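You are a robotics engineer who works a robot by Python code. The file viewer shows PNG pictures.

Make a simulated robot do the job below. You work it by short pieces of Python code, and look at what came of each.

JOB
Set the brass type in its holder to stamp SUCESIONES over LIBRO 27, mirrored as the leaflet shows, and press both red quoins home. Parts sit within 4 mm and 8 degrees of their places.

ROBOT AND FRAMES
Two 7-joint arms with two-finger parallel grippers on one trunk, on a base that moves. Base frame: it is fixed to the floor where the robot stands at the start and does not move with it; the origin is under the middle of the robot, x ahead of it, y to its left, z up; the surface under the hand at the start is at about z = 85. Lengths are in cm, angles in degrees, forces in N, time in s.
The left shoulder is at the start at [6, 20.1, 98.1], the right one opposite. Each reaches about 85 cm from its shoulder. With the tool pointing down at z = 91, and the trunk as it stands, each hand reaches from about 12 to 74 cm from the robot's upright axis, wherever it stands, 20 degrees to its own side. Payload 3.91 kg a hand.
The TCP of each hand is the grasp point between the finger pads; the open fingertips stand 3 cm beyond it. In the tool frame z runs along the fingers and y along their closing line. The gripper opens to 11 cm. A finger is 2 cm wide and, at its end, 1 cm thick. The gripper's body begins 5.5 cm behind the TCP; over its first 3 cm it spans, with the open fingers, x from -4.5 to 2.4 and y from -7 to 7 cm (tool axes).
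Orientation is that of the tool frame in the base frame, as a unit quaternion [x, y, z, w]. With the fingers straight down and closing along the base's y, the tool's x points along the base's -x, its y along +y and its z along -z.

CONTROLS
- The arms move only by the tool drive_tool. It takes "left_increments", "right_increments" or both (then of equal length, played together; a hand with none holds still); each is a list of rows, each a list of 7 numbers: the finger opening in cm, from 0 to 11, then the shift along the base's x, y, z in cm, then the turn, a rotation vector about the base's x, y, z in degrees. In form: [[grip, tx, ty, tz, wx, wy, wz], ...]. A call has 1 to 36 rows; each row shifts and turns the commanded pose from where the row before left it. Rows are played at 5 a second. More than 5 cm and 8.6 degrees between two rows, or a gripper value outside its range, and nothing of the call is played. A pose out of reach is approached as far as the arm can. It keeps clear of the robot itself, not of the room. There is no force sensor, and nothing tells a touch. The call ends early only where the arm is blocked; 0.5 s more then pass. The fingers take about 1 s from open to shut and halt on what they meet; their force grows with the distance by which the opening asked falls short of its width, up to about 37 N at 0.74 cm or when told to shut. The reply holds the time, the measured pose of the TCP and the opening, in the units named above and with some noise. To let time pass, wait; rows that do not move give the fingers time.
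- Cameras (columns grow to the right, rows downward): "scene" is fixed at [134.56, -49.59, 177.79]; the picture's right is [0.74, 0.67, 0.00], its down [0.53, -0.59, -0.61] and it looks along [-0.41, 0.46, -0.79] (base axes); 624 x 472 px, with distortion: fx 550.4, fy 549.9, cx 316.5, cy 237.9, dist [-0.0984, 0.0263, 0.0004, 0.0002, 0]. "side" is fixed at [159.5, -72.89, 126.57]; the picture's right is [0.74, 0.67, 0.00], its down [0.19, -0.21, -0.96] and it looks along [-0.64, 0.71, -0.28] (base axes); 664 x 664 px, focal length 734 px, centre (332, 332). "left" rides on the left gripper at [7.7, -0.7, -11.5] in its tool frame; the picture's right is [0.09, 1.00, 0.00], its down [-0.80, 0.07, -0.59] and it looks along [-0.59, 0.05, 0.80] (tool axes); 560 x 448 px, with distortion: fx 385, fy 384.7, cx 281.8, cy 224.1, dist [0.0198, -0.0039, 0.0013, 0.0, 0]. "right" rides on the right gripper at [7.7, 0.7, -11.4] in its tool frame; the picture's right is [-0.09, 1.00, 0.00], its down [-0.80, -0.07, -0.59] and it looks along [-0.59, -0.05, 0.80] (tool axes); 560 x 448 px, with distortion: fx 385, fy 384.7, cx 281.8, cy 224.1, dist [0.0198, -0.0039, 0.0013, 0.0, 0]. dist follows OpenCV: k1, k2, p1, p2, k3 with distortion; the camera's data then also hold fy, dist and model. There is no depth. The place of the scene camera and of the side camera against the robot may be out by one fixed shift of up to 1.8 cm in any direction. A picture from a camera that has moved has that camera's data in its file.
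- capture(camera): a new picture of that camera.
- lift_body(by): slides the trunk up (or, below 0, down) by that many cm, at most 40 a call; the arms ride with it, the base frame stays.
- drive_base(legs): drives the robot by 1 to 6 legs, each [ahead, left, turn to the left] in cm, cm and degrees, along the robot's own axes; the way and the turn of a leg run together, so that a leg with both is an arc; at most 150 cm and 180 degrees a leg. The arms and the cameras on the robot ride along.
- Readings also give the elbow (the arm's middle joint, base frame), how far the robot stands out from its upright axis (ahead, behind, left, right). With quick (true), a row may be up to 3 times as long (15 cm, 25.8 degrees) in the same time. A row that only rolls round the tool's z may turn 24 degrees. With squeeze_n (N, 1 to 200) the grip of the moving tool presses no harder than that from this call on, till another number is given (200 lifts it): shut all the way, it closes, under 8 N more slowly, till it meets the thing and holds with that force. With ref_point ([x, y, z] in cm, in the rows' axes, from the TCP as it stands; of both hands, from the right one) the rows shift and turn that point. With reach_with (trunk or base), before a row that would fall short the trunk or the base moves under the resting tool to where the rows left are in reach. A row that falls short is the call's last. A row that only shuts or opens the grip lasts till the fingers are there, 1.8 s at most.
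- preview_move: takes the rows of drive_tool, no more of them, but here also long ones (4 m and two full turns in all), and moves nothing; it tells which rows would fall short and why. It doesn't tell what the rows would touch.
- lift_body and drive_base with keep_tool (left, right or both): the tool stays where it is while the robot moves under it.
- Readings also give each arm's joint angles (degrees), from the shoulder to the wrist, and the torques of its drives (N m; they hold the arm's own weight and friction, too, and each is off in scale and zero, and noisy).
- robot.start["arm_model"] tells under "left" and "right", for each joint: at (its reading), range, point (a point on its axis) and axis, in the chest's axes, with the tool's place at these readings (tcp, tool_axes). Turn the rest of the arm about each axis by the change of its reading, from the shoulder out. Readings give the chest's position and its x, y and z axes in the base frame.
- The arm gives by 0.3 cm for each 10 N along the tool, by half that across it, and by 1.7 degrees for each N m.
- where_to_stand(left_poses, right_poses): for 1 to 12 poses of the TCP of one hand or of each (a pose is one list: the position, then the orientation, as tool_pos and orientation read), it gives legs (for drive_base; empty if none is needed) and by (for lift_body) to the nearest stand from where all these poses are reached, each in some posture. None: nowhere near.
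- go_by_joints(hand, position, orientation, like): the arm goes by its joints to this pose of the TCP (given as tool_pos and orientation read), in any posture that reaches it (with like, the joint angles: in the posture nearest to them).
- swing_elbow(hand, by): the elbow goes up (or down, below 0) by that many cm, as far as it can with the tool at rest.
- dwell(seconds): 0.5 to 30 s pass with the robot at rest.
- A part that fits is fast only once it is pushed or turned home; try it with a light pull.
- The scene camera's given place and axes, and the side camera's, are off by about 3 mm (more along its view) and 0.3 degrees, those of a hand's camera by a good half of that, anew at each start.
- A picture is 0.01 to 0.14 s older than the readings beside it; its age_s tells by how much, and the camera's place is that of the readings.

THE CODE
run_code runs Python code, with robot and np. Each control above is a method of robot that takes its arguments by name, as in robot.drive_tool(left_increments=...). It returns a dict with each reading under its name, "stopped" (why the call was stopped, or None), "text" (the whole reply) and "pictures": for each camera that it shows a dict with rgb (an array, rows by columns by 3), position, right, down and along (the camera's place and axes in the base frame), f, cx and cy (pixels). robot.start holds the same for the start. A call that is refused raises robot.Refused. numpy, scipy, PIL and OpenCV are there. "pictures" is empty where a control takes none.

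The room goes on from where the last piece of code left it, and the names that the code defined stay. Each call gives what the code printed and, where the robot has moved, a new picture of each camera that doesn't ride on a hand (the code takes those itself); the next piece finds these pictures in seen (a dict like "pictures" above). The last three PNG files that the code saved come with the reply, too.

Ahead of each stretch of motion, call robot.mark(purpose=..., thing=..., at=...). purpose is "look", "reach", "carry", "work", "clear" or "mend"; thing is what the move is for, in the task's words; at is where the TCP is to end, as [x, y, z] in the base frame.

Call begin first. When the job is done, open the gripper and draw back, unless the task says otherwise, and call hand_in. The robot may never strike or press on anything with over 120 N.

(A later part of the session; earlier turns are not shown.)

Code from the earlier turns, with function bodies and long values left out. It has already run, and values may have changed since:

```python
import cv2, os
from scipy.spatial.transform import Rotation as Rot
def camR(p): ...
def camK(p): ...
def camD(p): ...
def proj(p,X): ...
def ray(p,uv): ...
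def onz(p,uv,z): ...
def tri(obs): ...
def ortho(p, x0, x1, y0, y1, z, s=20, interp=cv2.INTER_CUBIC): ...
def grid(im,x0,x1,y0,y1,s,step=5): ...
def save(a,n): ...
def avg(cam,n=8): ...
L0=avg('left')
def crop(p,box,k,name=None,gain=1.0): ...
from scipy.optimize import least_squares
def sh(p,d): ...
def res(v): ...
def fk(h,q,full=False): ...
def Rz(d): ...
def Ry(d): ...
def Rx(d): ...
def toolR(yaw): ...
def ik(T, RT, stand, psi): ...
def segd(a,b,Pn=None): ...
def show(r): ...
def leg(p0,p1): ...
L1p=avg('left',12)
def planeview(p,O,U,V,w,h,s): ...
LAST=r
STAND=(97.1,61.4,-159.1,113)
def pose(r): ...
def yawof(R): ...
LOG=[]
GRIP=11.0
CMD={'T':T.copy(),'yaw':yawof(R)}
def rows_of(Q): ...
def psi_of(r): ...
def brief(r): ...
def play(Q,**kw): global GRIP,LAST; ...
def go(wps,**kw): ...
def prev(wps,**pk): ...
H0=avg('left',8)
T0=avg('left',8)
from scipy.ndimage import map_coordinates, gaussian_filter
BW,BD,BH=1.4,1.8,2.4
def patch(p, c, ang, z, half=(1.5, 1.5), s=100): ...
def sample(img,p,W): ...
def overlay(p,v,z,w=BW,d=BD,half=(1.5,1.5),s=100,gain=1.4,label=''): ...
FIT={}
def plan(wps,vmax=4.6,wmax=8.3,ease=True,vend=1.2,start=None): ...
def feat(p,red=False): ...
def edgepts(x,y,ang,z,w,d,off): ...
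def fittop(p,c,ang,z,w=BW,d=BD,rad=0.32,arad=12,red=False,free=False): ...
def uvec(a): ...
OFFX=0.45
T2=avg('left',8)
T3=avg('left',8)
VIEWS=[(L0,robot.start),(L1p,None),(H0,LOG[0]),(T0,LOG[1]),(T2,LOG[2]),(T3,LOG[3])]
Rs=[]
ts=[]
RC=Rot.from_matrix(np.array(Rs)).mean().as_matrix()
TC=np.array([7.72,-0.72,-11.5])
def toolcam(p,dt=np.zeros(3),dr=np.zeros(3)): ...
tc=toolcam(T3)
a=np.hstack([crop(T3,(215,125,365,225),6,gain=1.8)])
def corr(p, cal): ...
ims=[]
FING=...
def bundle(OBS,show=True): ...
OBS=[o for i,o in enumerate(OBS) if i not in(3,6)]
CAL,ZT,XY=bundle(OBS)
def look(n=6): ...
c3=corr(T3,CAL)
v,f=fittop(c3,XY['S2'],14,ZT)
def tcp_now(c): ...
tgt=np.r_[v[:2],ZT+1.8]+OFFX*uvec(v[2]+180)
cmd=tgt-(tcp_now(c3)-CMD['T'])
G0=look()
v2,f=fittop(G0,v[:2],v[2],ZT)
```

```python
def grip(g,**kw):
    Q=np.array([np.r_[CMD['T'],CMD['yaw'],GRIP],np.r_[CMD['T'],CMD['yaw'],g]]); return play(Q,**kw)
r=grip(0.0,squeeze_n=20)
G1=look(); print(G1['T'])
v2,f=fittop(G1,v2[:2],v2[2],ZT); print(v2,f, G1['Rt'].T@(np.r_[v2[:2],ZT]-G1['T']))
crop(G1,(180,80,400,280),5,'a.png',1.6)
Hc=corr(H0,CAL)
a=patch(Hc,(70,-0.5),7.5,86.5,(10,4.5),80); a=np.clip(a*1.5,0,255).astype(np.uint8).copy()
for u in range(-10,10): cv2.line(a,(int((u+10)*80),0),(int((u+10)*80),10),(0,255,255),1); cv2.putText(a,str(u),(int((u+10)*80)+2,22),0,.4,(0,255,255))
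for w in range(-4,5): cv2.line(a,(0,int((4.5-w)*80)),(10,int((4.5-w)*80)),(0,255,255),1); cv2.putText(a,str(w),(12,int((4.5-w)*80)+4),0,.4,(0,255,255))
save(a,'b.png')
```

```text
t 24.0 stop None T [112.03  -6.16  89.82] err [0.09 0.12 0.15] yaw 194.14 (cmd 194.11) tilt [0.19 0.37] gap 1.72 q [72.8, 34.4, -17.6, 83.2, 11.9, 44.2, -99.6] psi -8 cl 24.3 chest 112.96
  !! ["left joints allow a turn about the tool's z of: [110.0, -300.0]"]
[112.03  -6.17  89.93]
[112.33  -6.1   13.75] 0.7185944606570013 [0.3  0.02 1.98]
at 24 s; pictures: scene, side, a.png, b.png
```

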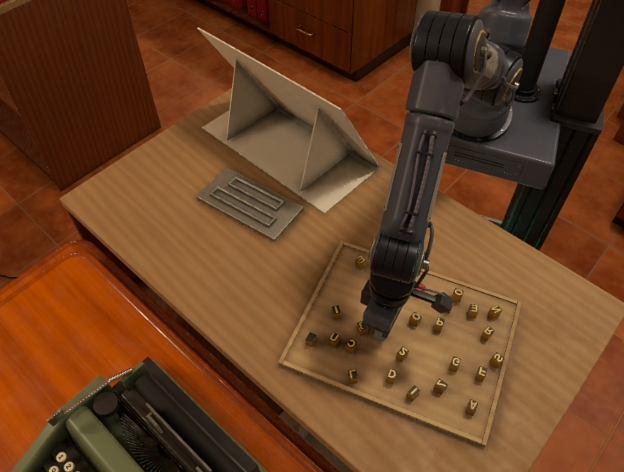

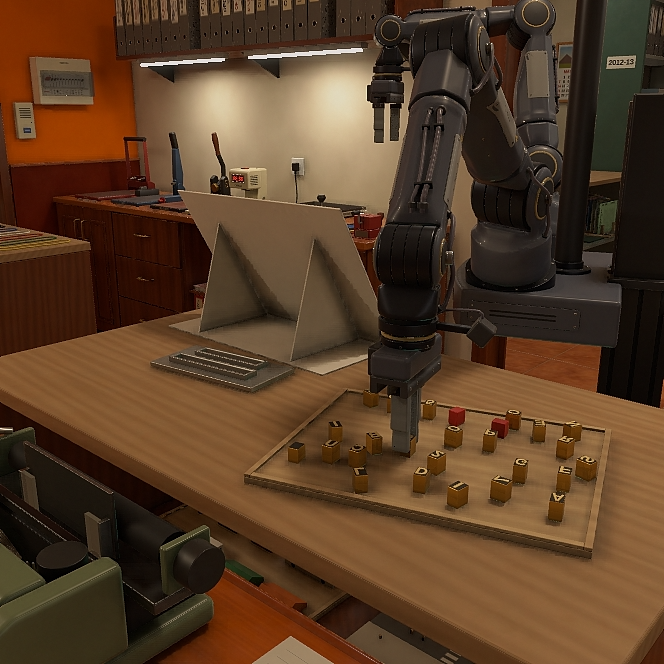

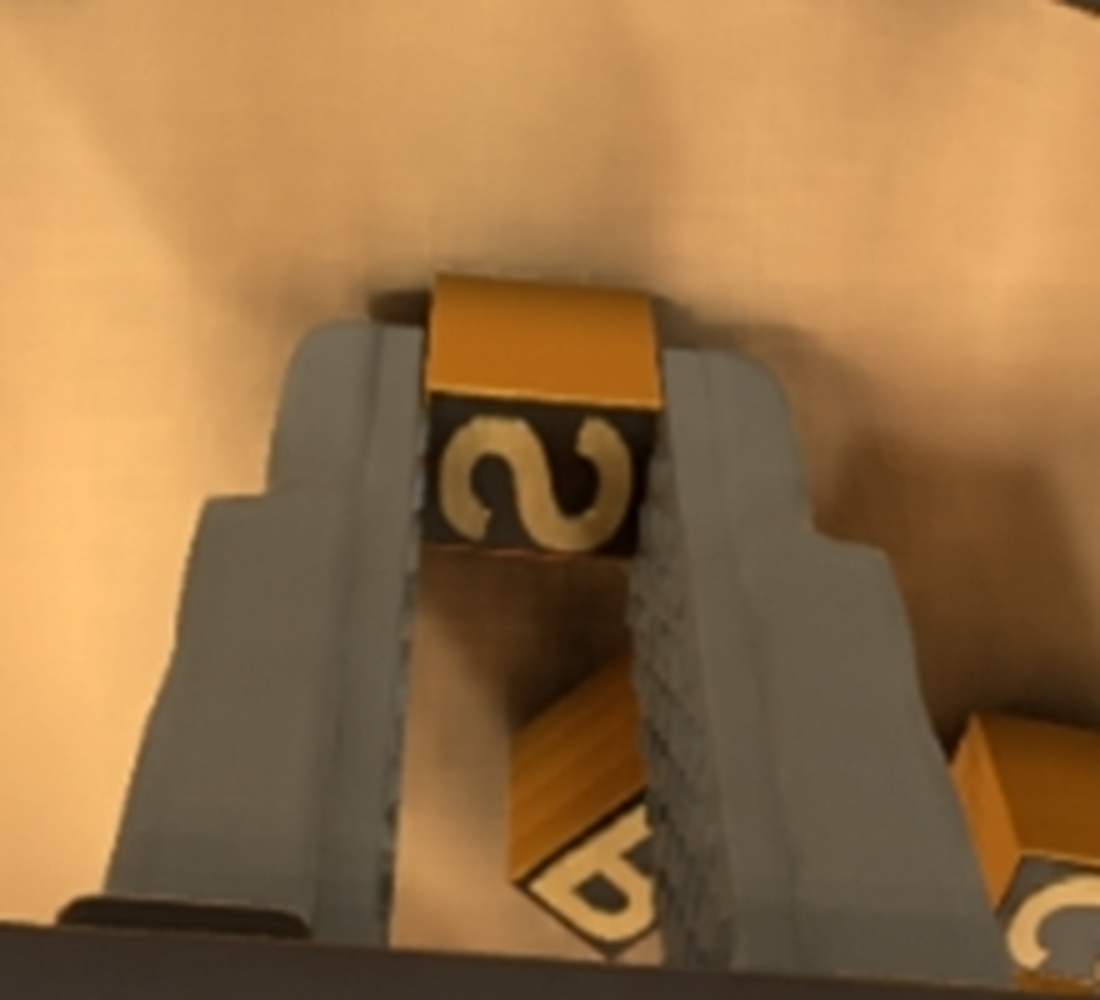

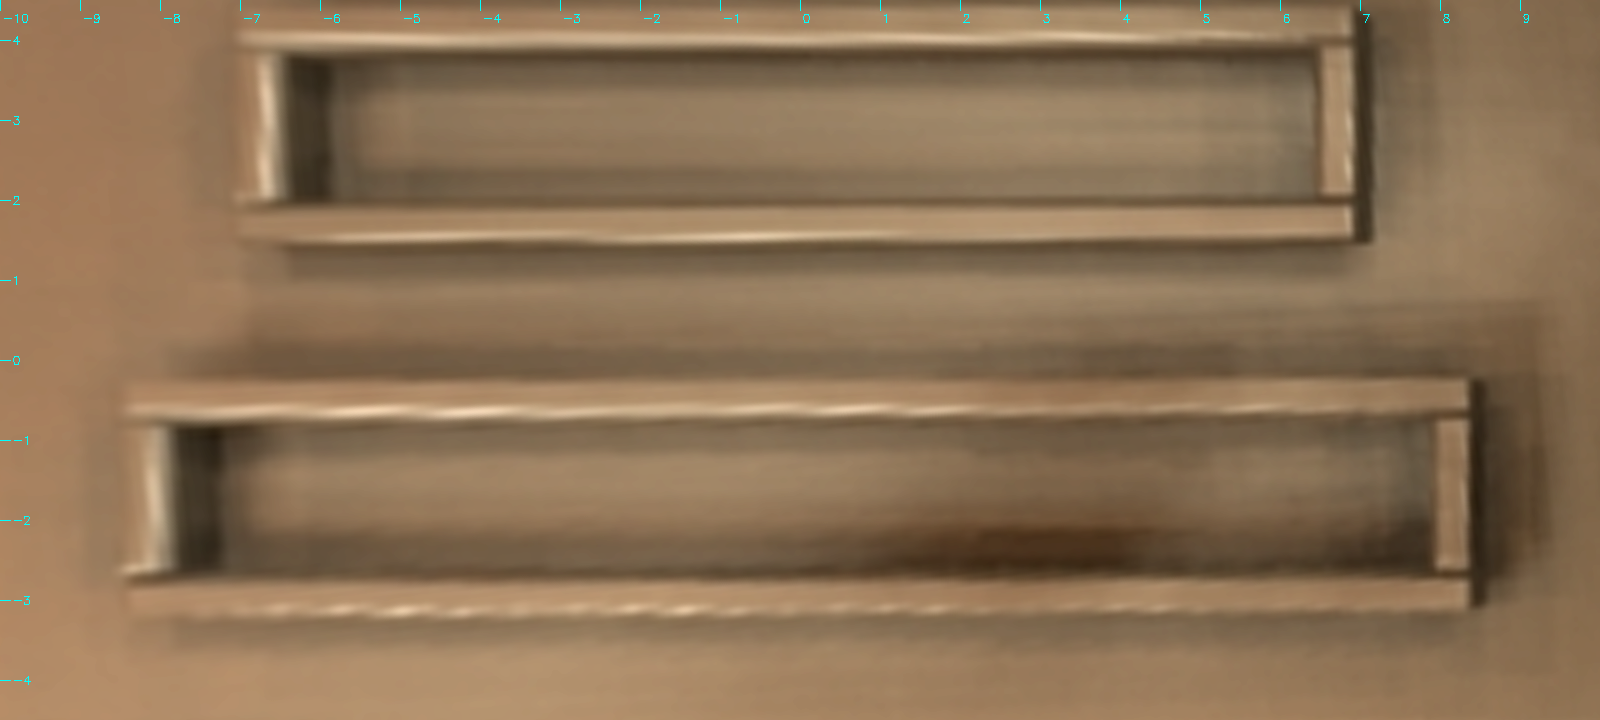

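```python
HOLD=np.array([69.92,0.10,7.7]); ZR=86.5
def h2w(u,v,z=0): return np.r_[HOLD[:2],z]+u*uvec(HOLD[2])+v*uvec(HOLD[2]+90)
tgt=h2w(-7.2+0.1+0.4,-2.3,92.2)
y0=CMD['yaw']; y1=360+HOLD[2]
w=[(CMD['T']+[-0.3,0,4.2],y0+3,0),([100,-6,97],y0+50,0),([72,-4.3,96.5],y1-22,0),(tgt,y1,0)]
Q=plan(w); print(len(Q)); print(Q[::2]); print(prev(w))
for q in Q[::3]:
    o=[]
    for ps in(-10,10):
        s=ik(q[:3],toolR(q[3]),STAND,ps); o+= [round(s[0][6]),round(min(segd(s[3],s[2]),segd(s[2],s[1])),1)]
    print(q[:4],o)
```

```text
25
[[111.94  -6.28  89.67 194.11   0.  ]
 [111.5   -6.28  94.14 199.02   0.  ]
 [108.54  -6.23  95.9  215.06   0.  ]
 [103.79  -6.11  96.8  231.1    0.  ]
 [ 99.22  -5.97  97.   247.14   0.  ]
 [ 95.11  -5.82  96.99 263.18   0.  ]
 [ 91.02  -5.64  96.96 279.22   0.  ]
 [ 86.83  -5.41  96.9  295.26   0.  ]
 [ 82.45  -5.13  96.81 311.3    0.  ]
 [ 77.8   -4.78  96.69 327.34   0.  ]
 [ 72.76  -4.37  96.53 343.38   0.  ]
 [ 67.1   -3.64  94.4  358.94   0.  ]
 [ 63.59  -3.08  92.2  367.7    0.  ]]
every row is in reach
[111.94  -6.28  89.67 194.11] [-102, np.float64(23.9), -82, np.float64(27.0)]
[110.37  -6.26  95.14 207.04] [-86, np.float64(25.0), -68, np.float64(27.8)]
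[103.79  -6.11  96.8  231.1 ] [-54, np.float64(23.5), -36, np.float64(25.5)]
[ 97.16  -5.9   97.   255.16] [-22, np.float64(20.2), -3, np.float64(21.7)]
[ 91.02  -5.64  96.96 279.22] [9, np.float64(17.6), 28, np.float64(18.7)]
[ 84.67  -5.27  96.86 303.28] [42, np.float64(16.1), 59, np.float64(16.8)]
[ 77.8   -4.78  96.69 327.34] [74, np.float64(15.4), 90, np.float64(16.0)]
[ 70.    -4.07  96.   351.4 ] [107, np.float64(14.1), 121, np.float64(14.9)]
[ 63.59  -3.08  92.2  367.7 ] [130, np.float64(10.7), 143, np.float64(11.7)]
at 24 s; pictures: scene, side
```

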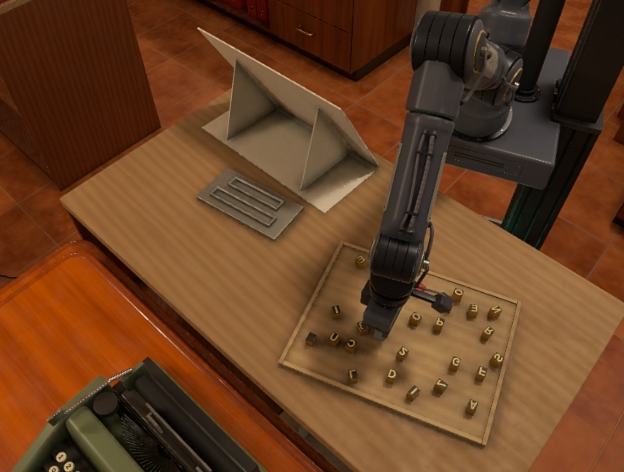

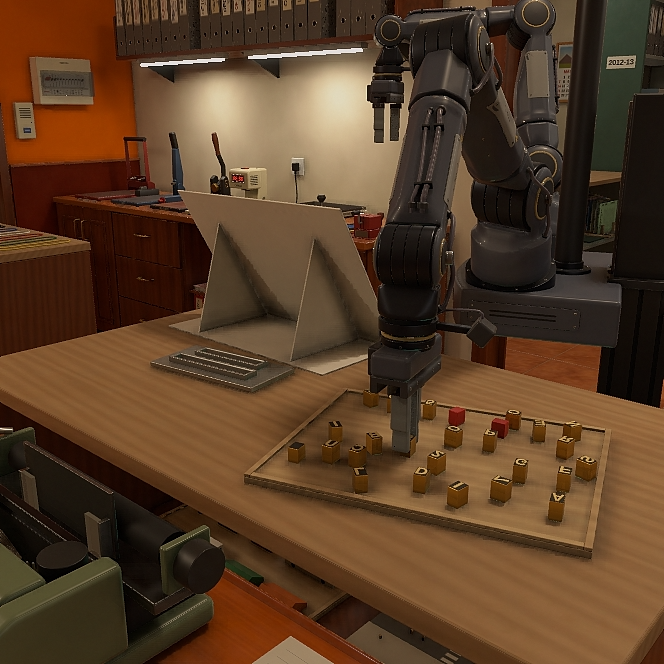

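```python
robot.mark(purpose='carry',thing='brass type S',at=[float(tgt[0]),float(tgt[1]),90.0])
r=go(w)
P1=look(8); print(P1['T']-CMD['T'])
crop(P1,(0,0,560,300),2.8,'a.png',1.6)
def hview(p,z,uc=0,vc=0,half=(10,4.5),s=80,gain=1.6,step=1):
    c=h2w(uc,vc); a=np.clip(patch(p,c[:2],HOLD[2],z,half,s)*gain,0,255).astype(np.uint8).copy()
    for u in np.arange(np.ceil(uc-half[0]),uc+half[0],step):
        x=int((u-uc+half[0])*s); cv2.line(a,(x,0),(x,10),(0,255,255),1); cv2.putText(a,f'{u:g}',(x+2,22),0,.4,(0,255,255))
    for v in np.arange(np.ceil(vc-half[1]),vc+half[1],step):
        y=int((vc+half[1]-v)*s); cv2.line(a,(0,y),(10,y),(0,255,255),1); cv2.putText(a,f'{v:g}',(12,y+4),0,.4,(0,255,255))
    return a
save(hview(P1,ZR,-5,0,(7,5.5),100),'b.png')
```

```text
t 29.3 stop None T [63.58 -2.92 91.93] err [-0.01  0.16 -0.27] yaw 7.80 (cmd 7.70) tilt [ 0.12 -0.11] gap 1.72 q [4.3, 61.9, -55.9, 61.5, 34.6, 62.3, 119.1] psi -30 cl 8.9 chest 112.96
  !! ["left joints allow a turn about the tool's z of: [330.0, -60.0]"]
[ 0.1   0.19 -0.15]
at 29 s; pictures: scene, side, a.png, b.png
```

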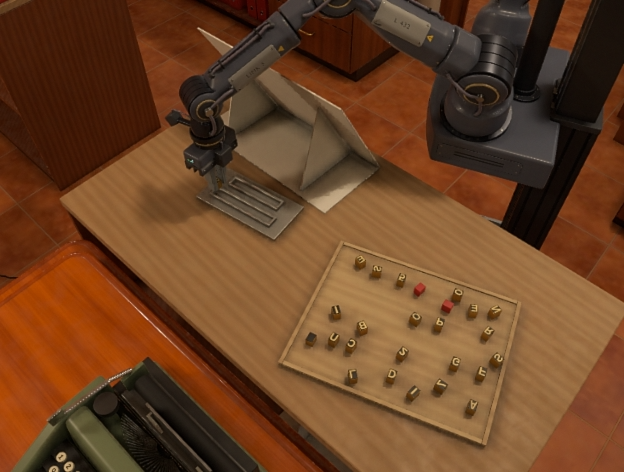

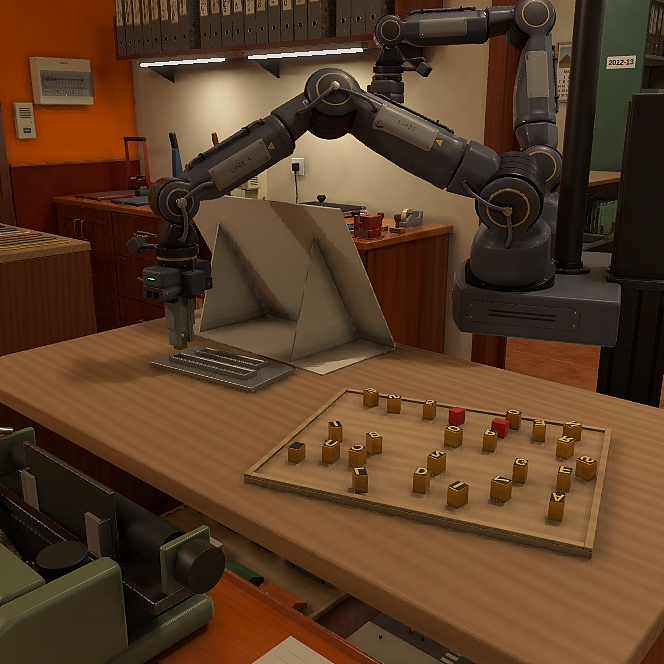

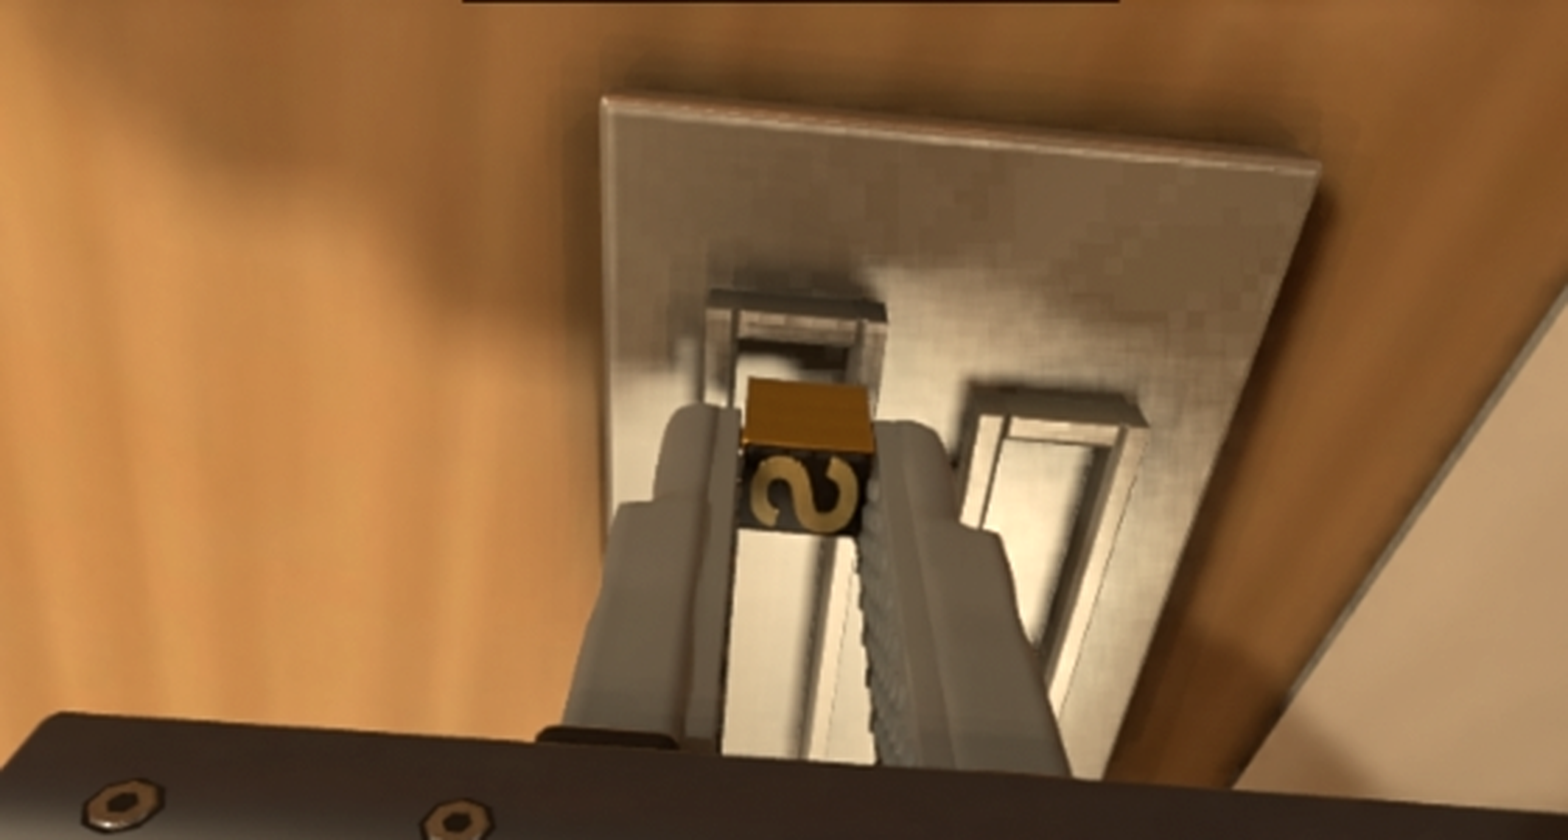

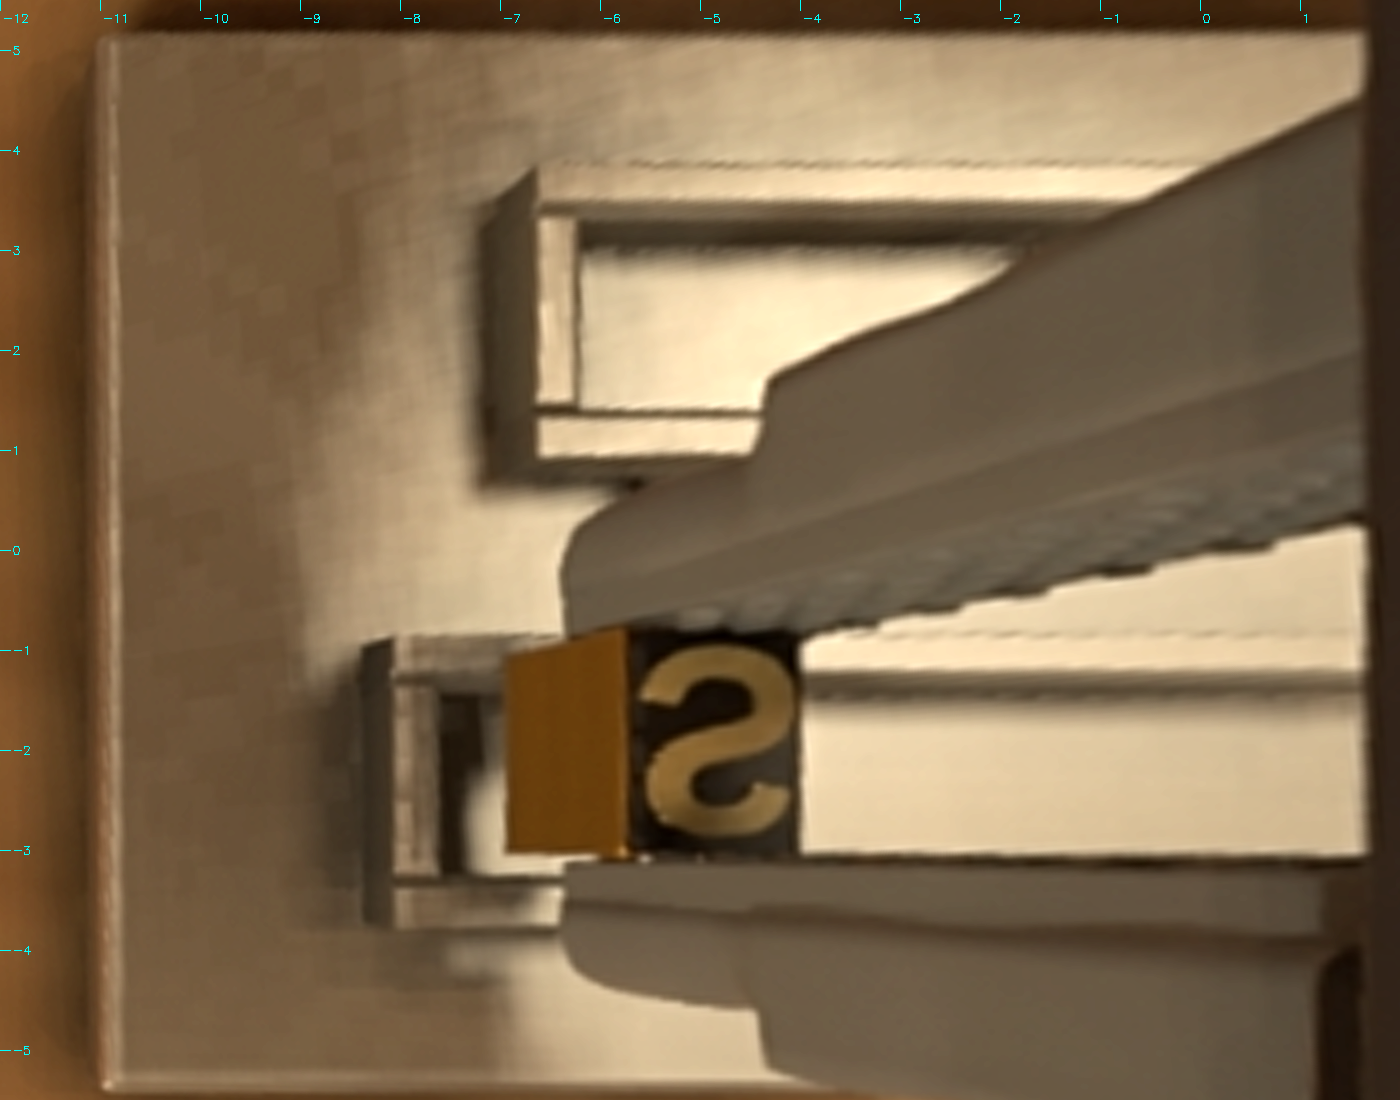

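```python
ZR=86.8
save(hview(P1,ZR,-6.5,0,(3.5,4.2),150,1.5),'a.png')
save(hview(Hc,ZR,0,0,(9,4.2),95,1.6),'b.png')
def vprof(p,z,u0,u1,v0,v1,ds=0.02):
    vs=np.arange(v0,v1,ds); us=np.linspace(u0,u1,25); U_,V_=np.meshgrid(us,vs)
    W=np.r_[HOLD[:2],z]+U_[...,None]*uvec(HOLD[2])+V_[...,None]*uvec(HOLD[2]+90)
    return vs,sample(p['rgb']@np.array([.3,.59,.11]),p,W).mean(1)
def uprof(p,z,v0,v1,u0,u1,ds=0.02):
    us=np.arange(u0,u1,ds); vs=np.linspace(v0,v1,25); V_,U_=np.meshgrid(vs,us)
    W=np.r_[HOLD[:2],z]+U_[...,None]*uvec(HOLD[2])+V_[...,None]*uvec(HOLD[2]+90)
    return us,sample(p['rgb']@np.array([.3,.59,.11]),p,W).mean(1)
def edges(x,y,th=1.2):
    g=np.gradient(gaussian_filter(y,1)); o=[]
    for i in range(1,len(g)-1):
        if abs(g[i])>th and abs(g[i])>=abs(g[i-1]) and abs(g[i])>abs(g[i+1]):
            a,b,c=abs(g[i-1]),abs(g[i]),abs(g[i+1]); o.append(f'{x[i]+(x[1]-x[0])*0.5*(a-c)/(a-2*b+c):.2f}({g[i]:+.0f})')
    return ' '.join(o)
for nm,p,u0,u1 in (('H0 -',Hc,-6,-4),('H0 0',Hc,-1,1),('H0 +',Hc,4.5,6.2),('P1',P1,-7.6,-7.1),('P1',P1,-6.1,-5.7),('P1',P1,-3.5,-2.5),('P1',P1,-1,0.5)):
    print(nm,u0,edges(*vprof(p,ZR,u0,u1,-4.5,4.5)))
for nm,p in (('H0',Hc),('P1',P1)):
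    for v in(-2.3,2.3): print(nm,v,edges(*uprof(p,ZR,v-.6,v+.6,-9,9)))
```

```text
H0 - -6 -4.13(-1) -3.76(+6) -3.64(-2) -3.35(-5) -2.74(+2) -1.80(-2) -1.31(+9) -1.17(-5) -0.87(-4) 0.40(-2) 0.68(-1) 0.86(+10) 0.97(-3) 1.28(-4) 2.71(-1) 3.25(+8) 3.44(-6) 3.75(-3)
H0 0 -1 -4.10(-1) -3.77(+4) -3.36(-6) -3.16(+2) -2.65(+1) -1.77(-2) -1.29(+9) -1.17(-4) -0.88(-3) 0.45(-2) 0.69(-2) 0.86(+12) 0.96(-4) 1.27(-6) 1.42(+1) 1.76(+1) 2.73(-2) 3.04(-2) 3.27(+9) 3.43(-4) 3.73(-3)
H0 + 4.5 -3.75(+4) -3.35(-6) -1.28(+7) -1.17(-2) -0.88(-4) -0.45(+1) 0.43(-2) 0.67(-2) 0.88(+7) 1.25(-7) 1.40(+3) 2.72(-2) 3.06(-3) 3.31(+7) 3.44(-2) 3.73(-4)
P1 -7.6 -4.37(-1) -4.22(+3) -3.91(-3) -3.75(+5) -3.58(-3) -3.36(-2) -3.24(+8) -2.59(-1) -2.39(-2) -2.25(-3) -1.46(+4) -1.23(+3) -0.88(+11) 0.40(-3) 0.54(-4) 3.39(+3)
P1 -6.1 -4.40(-9) -3.65(-2) -3.50(+2) -3.15(-3) -3.08(+2) -2.99(-3) -1.54(+2) -0.77(+4) 0.53(-4) 0.67(+3) 0.88(+19) 1.23(-14) 1.33(+17) 2.80(-6) 3.18(+5) 3.38(+9) 3.58(-1) 3.69(-3) 3.78(+1)
P1 -3.5 -3.88(-2) -3.70(+2) -3.17(-4) -3.03(+19) -1.57(-6) -1.23(+14) -0.93(-3) -0.70(-11) 2.22(+6) 2.34(+5) 2.80(-6) 2.92(-8) 3.19(+4) 3.38(+14) 3.69(-7) 3.79(+3)
P1 -1 -3.74(+2) -3.21(-4) -3.04(+16) -1.54(-4) -1.23(+10) -0.91(-3) -0.31(-4) -0.11(-8) 3.41(+3) 3.53(+2) 3.70(-1) 3.80(+3)
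H0 -2.3 -7.92(+3) -7.62(-5) -6.99(+2) 8.04(+4) 8.42(-10) 8.63(+2)
H0 2.3 -6.50(+4) -6.31(-6) -5.62(+2) 6.52(-3) 6.65(+6) 7.02(-11) 7.26(+5)
P1 -2.3 -8.48(-1) -8.17(+9) -8.00(-4) -7.73(-7) -7.45(+4) -7.30(+4) -7.07(-9) -5.98(+1) -5.88(-6) -5.66(+3) -5.24(-2) -4.67(+1) -4.31(-2) -4.17(+18) 1.37(-11)
P1 2.3 -8.49(+1) -7.35(-4) -6.74(+14) -6.59(-1) -6.42(-10) -6.32(+9) -2.57(-1) 1.33(-3)
at 29 s; pictures: a.png, b.png
```

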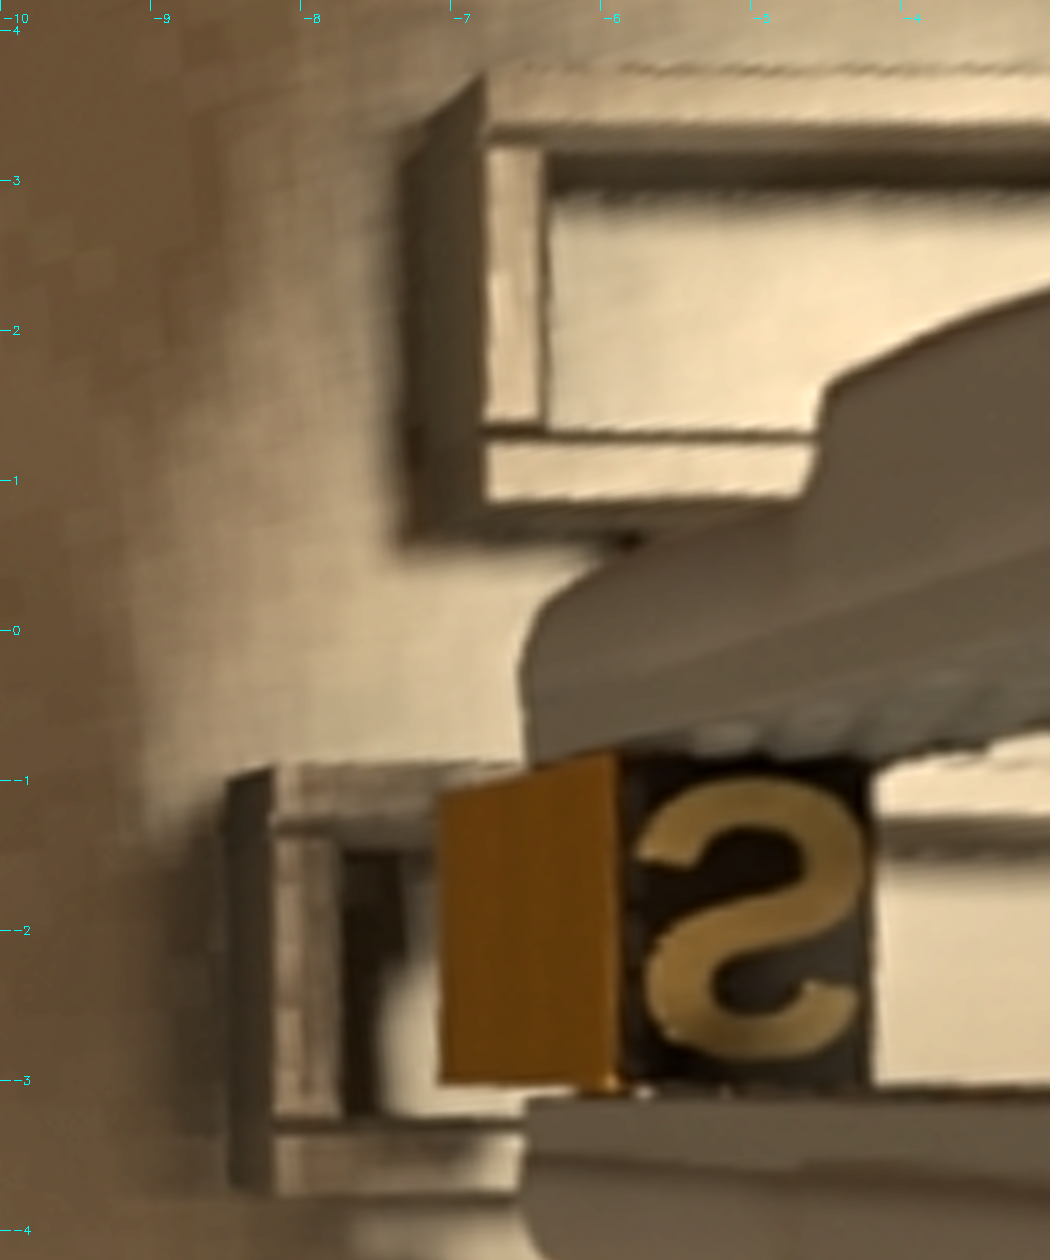

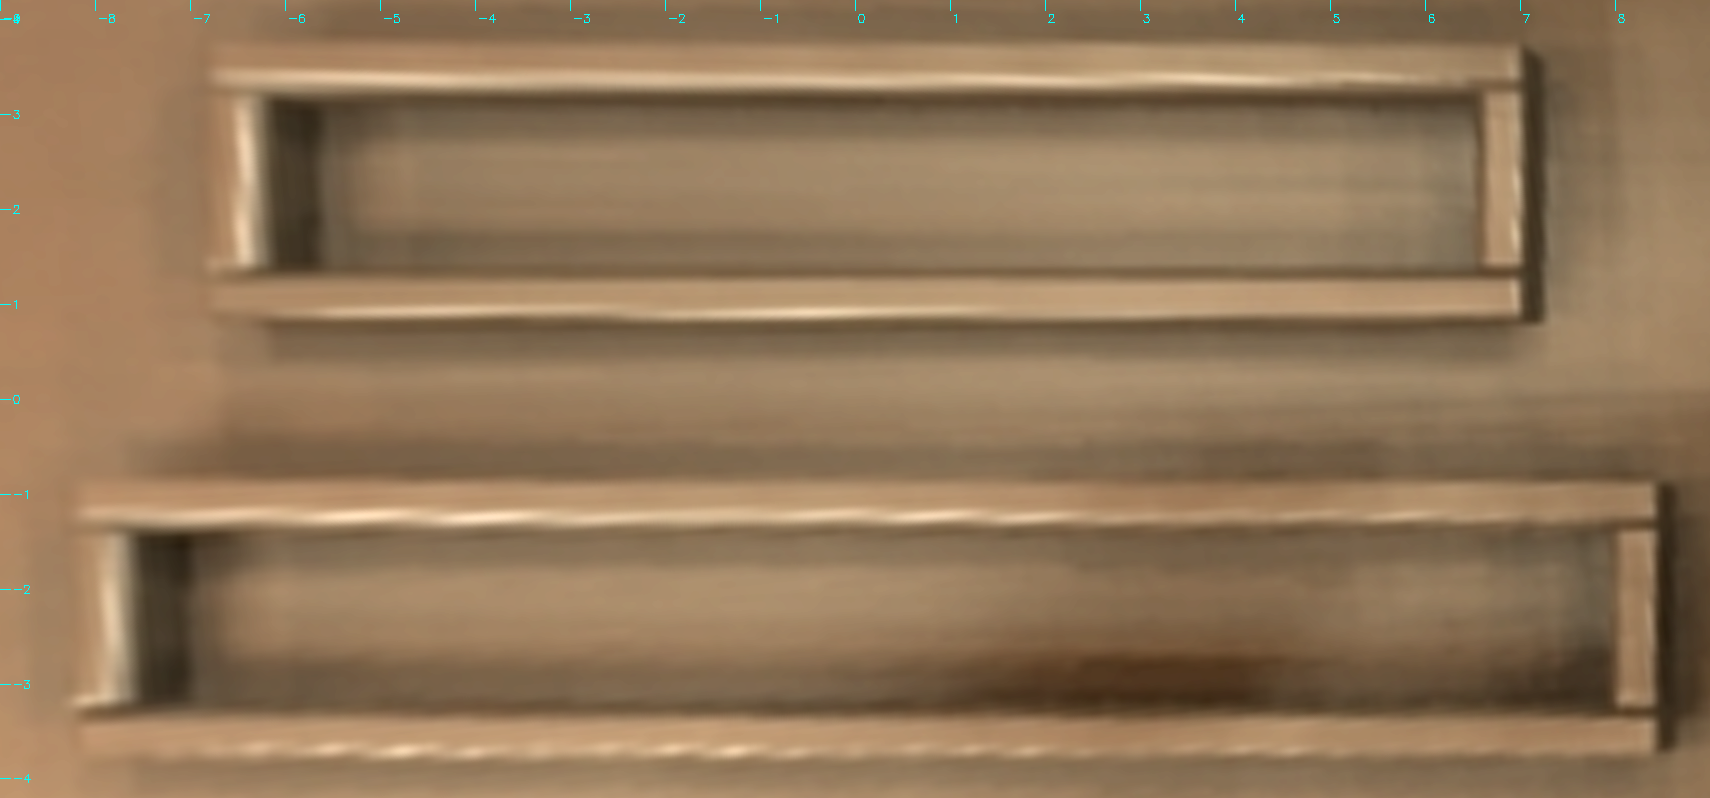

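```python
HOLD[:2]=h2w(0.13,-0.005)[:2]
ZP=85.97; VL,VS=-2.315,2.315; UL,US=7.8,6.38
def w2h(X):
    d=np.asarray(X)-np.r_[HOLD[:2],0]; return np.array([d@uvec(HOLD[2]),d@uvec(HOLD[2]+90),d[2]])
def held(p,x0,zt=1.8,red=False,w=BW,h=BH):
    tc=toolcam(p,CAL[:3],CAL[3:])
    v,f=fittop(tc,(x0,0.0),0,zt,w=w,rad=.192,arad=0,red=red)
    # bottom edge of the near face
    xs=np.arange(v[0]+w/2-.35,v[0]+w/2+.45,0.01); ys=np.linspace(-.65,.65,21); Y,X=np.meshgrid(ys,xs)
    W=np.stack([X,Y+v[1],np.full_like(X,zt+h)],-1)
    a=p['rgb'].astype(float); lum=a@[.3,.59,.11]
    e1=edges(xs,sample(lum,tc,W).mean(1),0.5); e2=edges(xs,sample(a[...,2],tc,W).mean(1),0.5)
    ys=np.arange(-1.2,1.2,.01); xs=np.linspace(-.2,-.05,8)+v[0]+w/2; X,Y=np.meshgrid(xs,ys); W=np.stack([X,Y,np.full_like(X,zt+h)],-1)
    e3=edges(ys,sample(lum,tc,W).mean(1),0.8)
    top=p['T']+p['Rt']@np.r_[v[:2],zt]; bot=p['T']+p['Rt']@np.r_[v[:2],zt+h]
    print(f'held: tool {v} q {f:.2f}; near face expected {v[0]+w/2:.2f}, bottom edge lum {e1} | blue {e2}; sides {e3}\n  bottom centre in holder {w2h(bot)} tool yaw {yawof(p["Rt"]):.2f}')
    return v,w2h(bot)
v,b=held(P1,0.4)
print('wall',edges(*uprof(P1,ZR,VL-.6,VL+.6,-9,-7)),'| rails',edges(*vprof(P1,ZR,-7.75,-7.25,-4.2,-0.5)))
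d=np.array([(-UL+0.12+0.7)-b[0],VL-b[1],ZR+0.15-b[2]]); print(d)
def hmove(d): return d[0]*uvec(HOLD[2])+d[1]*uvec(HOLD[2]+90)+np.array([0,0,d[2]])
r=go([(CMD['T']+hmove(d),CMD['yaw'],0)])
P2=look(8); v,b=held(P2,0.4)
print('wall',edges(*uprof(P2,ZR,VL-.6,VL+.6,-9,-7)),'| rails',edges(*vprof(P2,ZR,-8.2,-7.9,-4.2,-0.5)))
save(hview(P2,ZR,-6.5,-1.5,(3.5,3),150,1.5),'a.png')
```

```text
held: tool [ 0.39 -0.02  0.75] q 0.80; near face expected 1.09, bottom edge lum 0.97(+4) 1.18(-2) 1.32(-2) | blue 0.97(+5) 1.18(-2) 1.32(-1); sides -1.17(-1) -1.07(+12) -0.90(-7) -0.30(-1) -0.13(-1) 0.96(+2) 1.13(+8)
  bottom centre in holder [-7.08 -2.16 87.85] tool yaw 7.66
wall -8.61(-1) -8.30(+9) -8.12(-4) -7.86(-7) -7.58(+4) -7.43(+4) -7.20(-9) | rails -4.16(+2) -3.90(-3) -3.75(+5) -3.57(-3) -3.35(-2) -3.23(+7) -2.58(-1) -2.38(-2) -2.25(-2) -1.45(+4) -1.22(+3) -0.88(+11)
[ 0.1  -0.16 -0.9 ]
t 29.9 stop None T [63.71 -3.22 91.17] err [ 0.   -0.   -0.13] yaw 7.57 (cmd 7.70) tilt [ 0.01 -0.11] gap 1.72 q [5.1, 62.6, -55.4, 61.3, 34.9, 61.6, 118.6] psi -29 cl 8.6 chest 112.96
  !! ["left joints allow a turn about the tool's z of: [330.0, -60.0]"]
held: tool [ 0.39 -0.02  0.65] q 0.79; near face expected 1.09, bottom edge lum 0.98(-1) 1.20(-1) 1.38(+2) 1.46(+1) | blue 0.93(+1) 1.38(+2) 1.47(+1); sides -1.19(-2) -0.99(-2) 0.86(+1) 1.04(+1) 1.13(+2)
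  bottom centre in holder [-7.05 -2.43 86.91] tool yaw 7.63
wall -8.76(-1) -8.43(+8) -8.28(-5) -8.01(-4) -7.60(+2) | rails -4.16(-1) -3.79(+3) -3.41(-8) -3.28(+5) -3.13(-1) -1.52(+2) -1.30(+6) -1.14(-2) -0.93(+10)
at 30 s; pictures: scene, side, a.png
```

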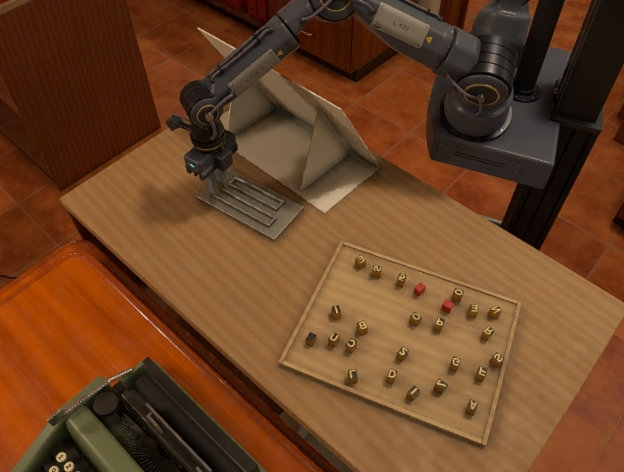

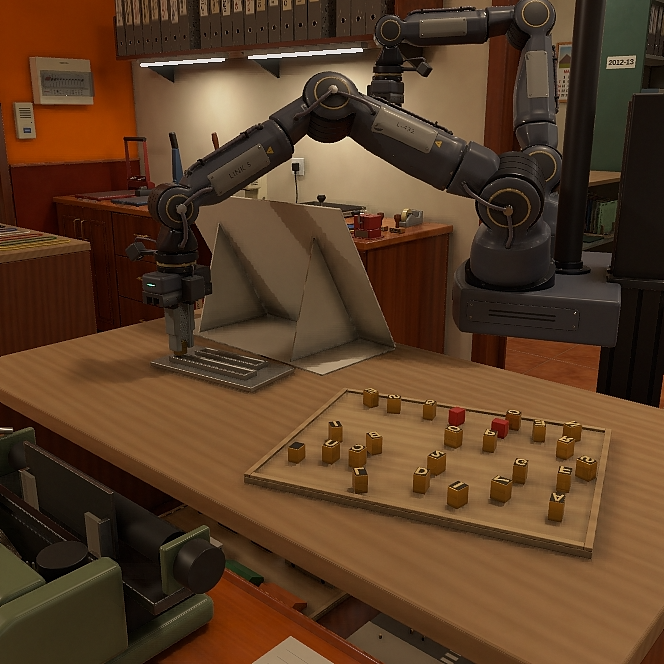

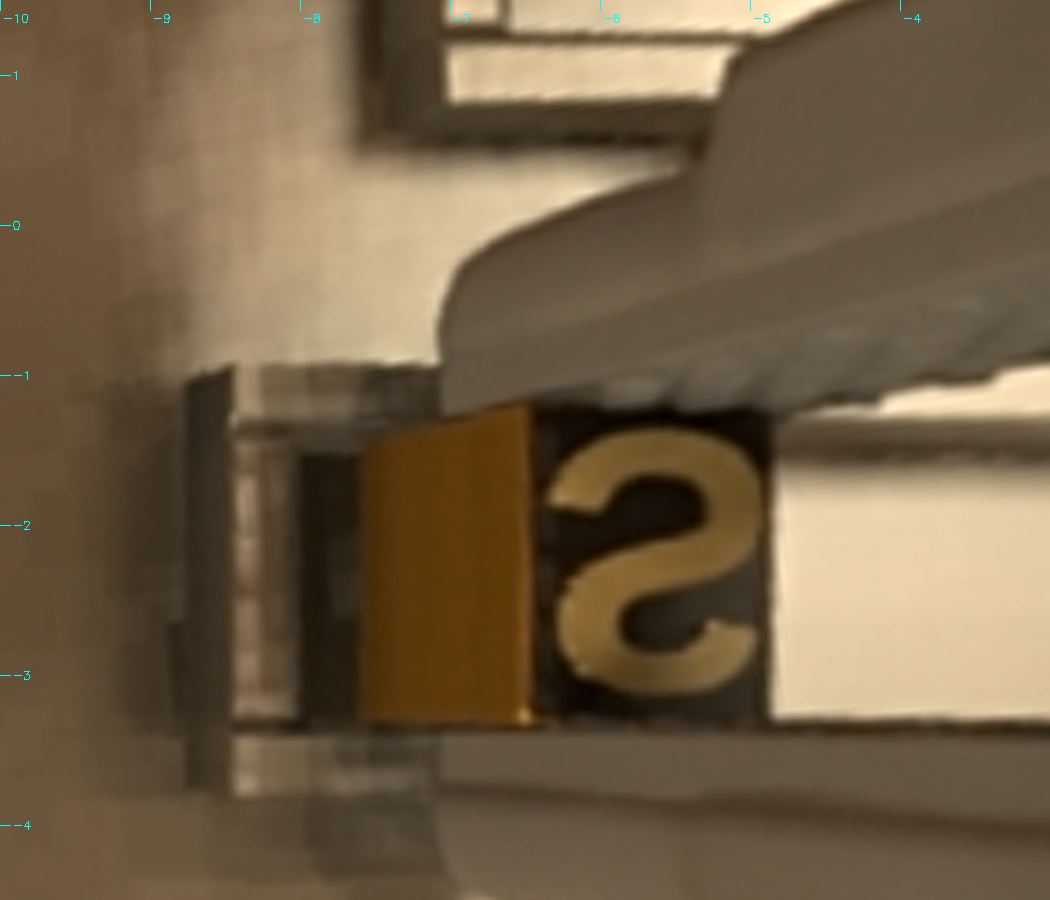

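```python
def height(p,v,z,side):
    # side: direction (deg) of the face's outward normal, half size hs
    ang,hs,hl=side; n=uvec(ang); t=uvec(ang+90); zs=np.arange(-3.2,0.6,0.02); ss=np.linspace(-hl*.7,hl*.7,15)
    S_,Z_=np.meshgrid(ss,zs); W=np.r_[v[:2],z]+hs*n+S_[...,None]*t+Z_[...,None]*np.array([0,0,1.])
    a=p['rgb'].astype(float); return edges(zs,sample(a@[.3,.59,.11],p,W).mean(1),0.4)
print('G0',height(G0,fittop(G0,(112.38,-6.09),13.5,ZT)[0],ZT,(13.5,.7,.9)))
for k,side in (('S2',(14,.7,.9)),('L',(50.9+90,.9,.7)),('L',(50.9,.7,.9)),('5',(198.5+90,.9,.7)),('5',(18.5,.7,.9)),('D',(108.3,.9,.7)),('B',(64,.7,.9)),('B',(-26,.9,.7))):
    v,f=fittop(c3,XY[k],{'S2':14,'L':50.9,'5':198.5,'D':198.3,'B':64}[k],ZT,arad=4); print(k,v,height(c3,v,ZT,side))
```

```text
G0 -2.47(-1) -2.14(-2) -1.87(+1) -1.71(+1) -1.60(+1) -0.08(+2) 0.07(-8) 0.42(+3)
S2 [112.34  -6.01  14.11] -2.18(-2) -1.79(+1) -0.13(+2) 0.06(-6) 0.50(+4)
L [113.62 -16.79  49.8 ] -2.21(-0) 0.07(-1) 0.53(+0)
L [113.62 -16.79  49.8 ] -2.52(-1) -2.22(-1) -2.00(+1) -1.85(+1) -1.77(+1) -1.48(+0) -0.14(+3) 0.01(-7) 0.17(+1)
5 [107.86   5.12 197.98] -3.12(-1) -2.99(-1) -2.69(-1) -2.57(-1) -2.16(+1) -1.92(+1) -1.40(+0) -0.11(+2) 0.03(-8) 0.29(+11) 0.56(-1)
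5 [107.86   5.12 197.98] -3.09(-0) -2.95(-1) -2.64(-1) -2.21(-2) -1.91(+1) -1.68(+1) -1.40(+0) -0.18(+2) 0.04(-6) 0.49(+5)
D [118.72 -12.26 198.55] -3.14(-1) -2.99(-1) -2.85(-1) -2.18(+1) -1.83(+0) -1.66(+0) -0.13(+1) 0.04(-5) 0.42(+7)
B [108.82  -8.25  63.89] -2.18(+1) -1.66(+1) -1.17(+0) -1.11(+0) -0.69(-0) -0.19(+1) 0.06(-4) 0.27(+6)
B [108.82  -8.25  63.89] -2.86(-0) -2.69(-0) -2.20(+2) 0.04(-3) 0.46(+3)
at 30 s; pictures: none, as the robot has not moved
```

```python
BH=2.2
def steps(ds,g=None,**kw):
    Q=[np.r_[CMD['T'],CMD['yaw'],GRIP]]
    for d in ds:
        q=Q[-1].copy(); q[:3]+=hmove(d[:3]); 
        if len(d)>3: q[3]+=d[3]
        if g is not None: q[4]=g
        Q.append(q)
    return play(np.array(Q),**kw)
r=steps([(-.08,.055,-.1),(0,0,-.3),(0,0,-.4),(0,0,-.32),(-.09,0,0),(-.07,0,0)])
P3=look(8); v,b=held(P3,0.4,zt=1.85,h=BH)
print('wall',edges(*uprof(P3,ZR,VL-.6,VL+.6,-9,-7)),'| rails',edges(*vprof(P3,ZR,-8.2,-7.9,-4.2,-0.5)))
save(hview(P3,ZR,-6.5,-1.5,(3.5,3),150,1.7),'a.png')
print([x['left_joint torques'] for x in LOG[-3:]])
```

```text
t 31.3 stop None T [63.55 -3.15 90.26] err [0.09 0.05 0.08] yaw 7.80 (cmd 7.70) tilt [0.11 0.01] gap 1.72 q [5.6, 63.7, -55.0, 60.8, 35.2, 60.9, 119.0] psi -28 cl 8.0 chest 112.96
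  !! ["left joints allow a turn about the tool's z of: [330.0, -60.0]"]
held: tool [ 0.36 -0.02  0.65] q 0.77; near face expected 1.06, bottom edge lum 0.95(+1) 1.13(+3) 1.27(-3) | blue 0.87(+1) 0.94(+1) 1.13(+3) 1.27(-3); sides -1.10(-4) -0.97(+3) -0.81(-2) -0.77(-2) 0.86(+1) 1.12(+3)
  bottom centre in holder [-7.11 -2.28 86.2 ] tool yaw 7.66
wall -8.29(+5) -8.14(-6) -7.97(-2) -7.06(+3) | rails -3.73(+5) -3.57(-1) -3.33(-7) -3.20(+7) -3.06(-4) -1.82(-1) -1.47(+1) -1.36(-3) -1.21(+6) -1.05(-3) -0.84(+12)
[[-5.16, -16.84, -2.42, -4.59, -0.04, 0.07, -0.01], [-6.0, -17.56, -2.25, -4.15, -0.05, -0.07, -0.05], [-6.28, -16.57, -2.03, -5.16, 0.22, -0.02, -0.01]]
at 31 s; pictures: scene, side, a.png
```

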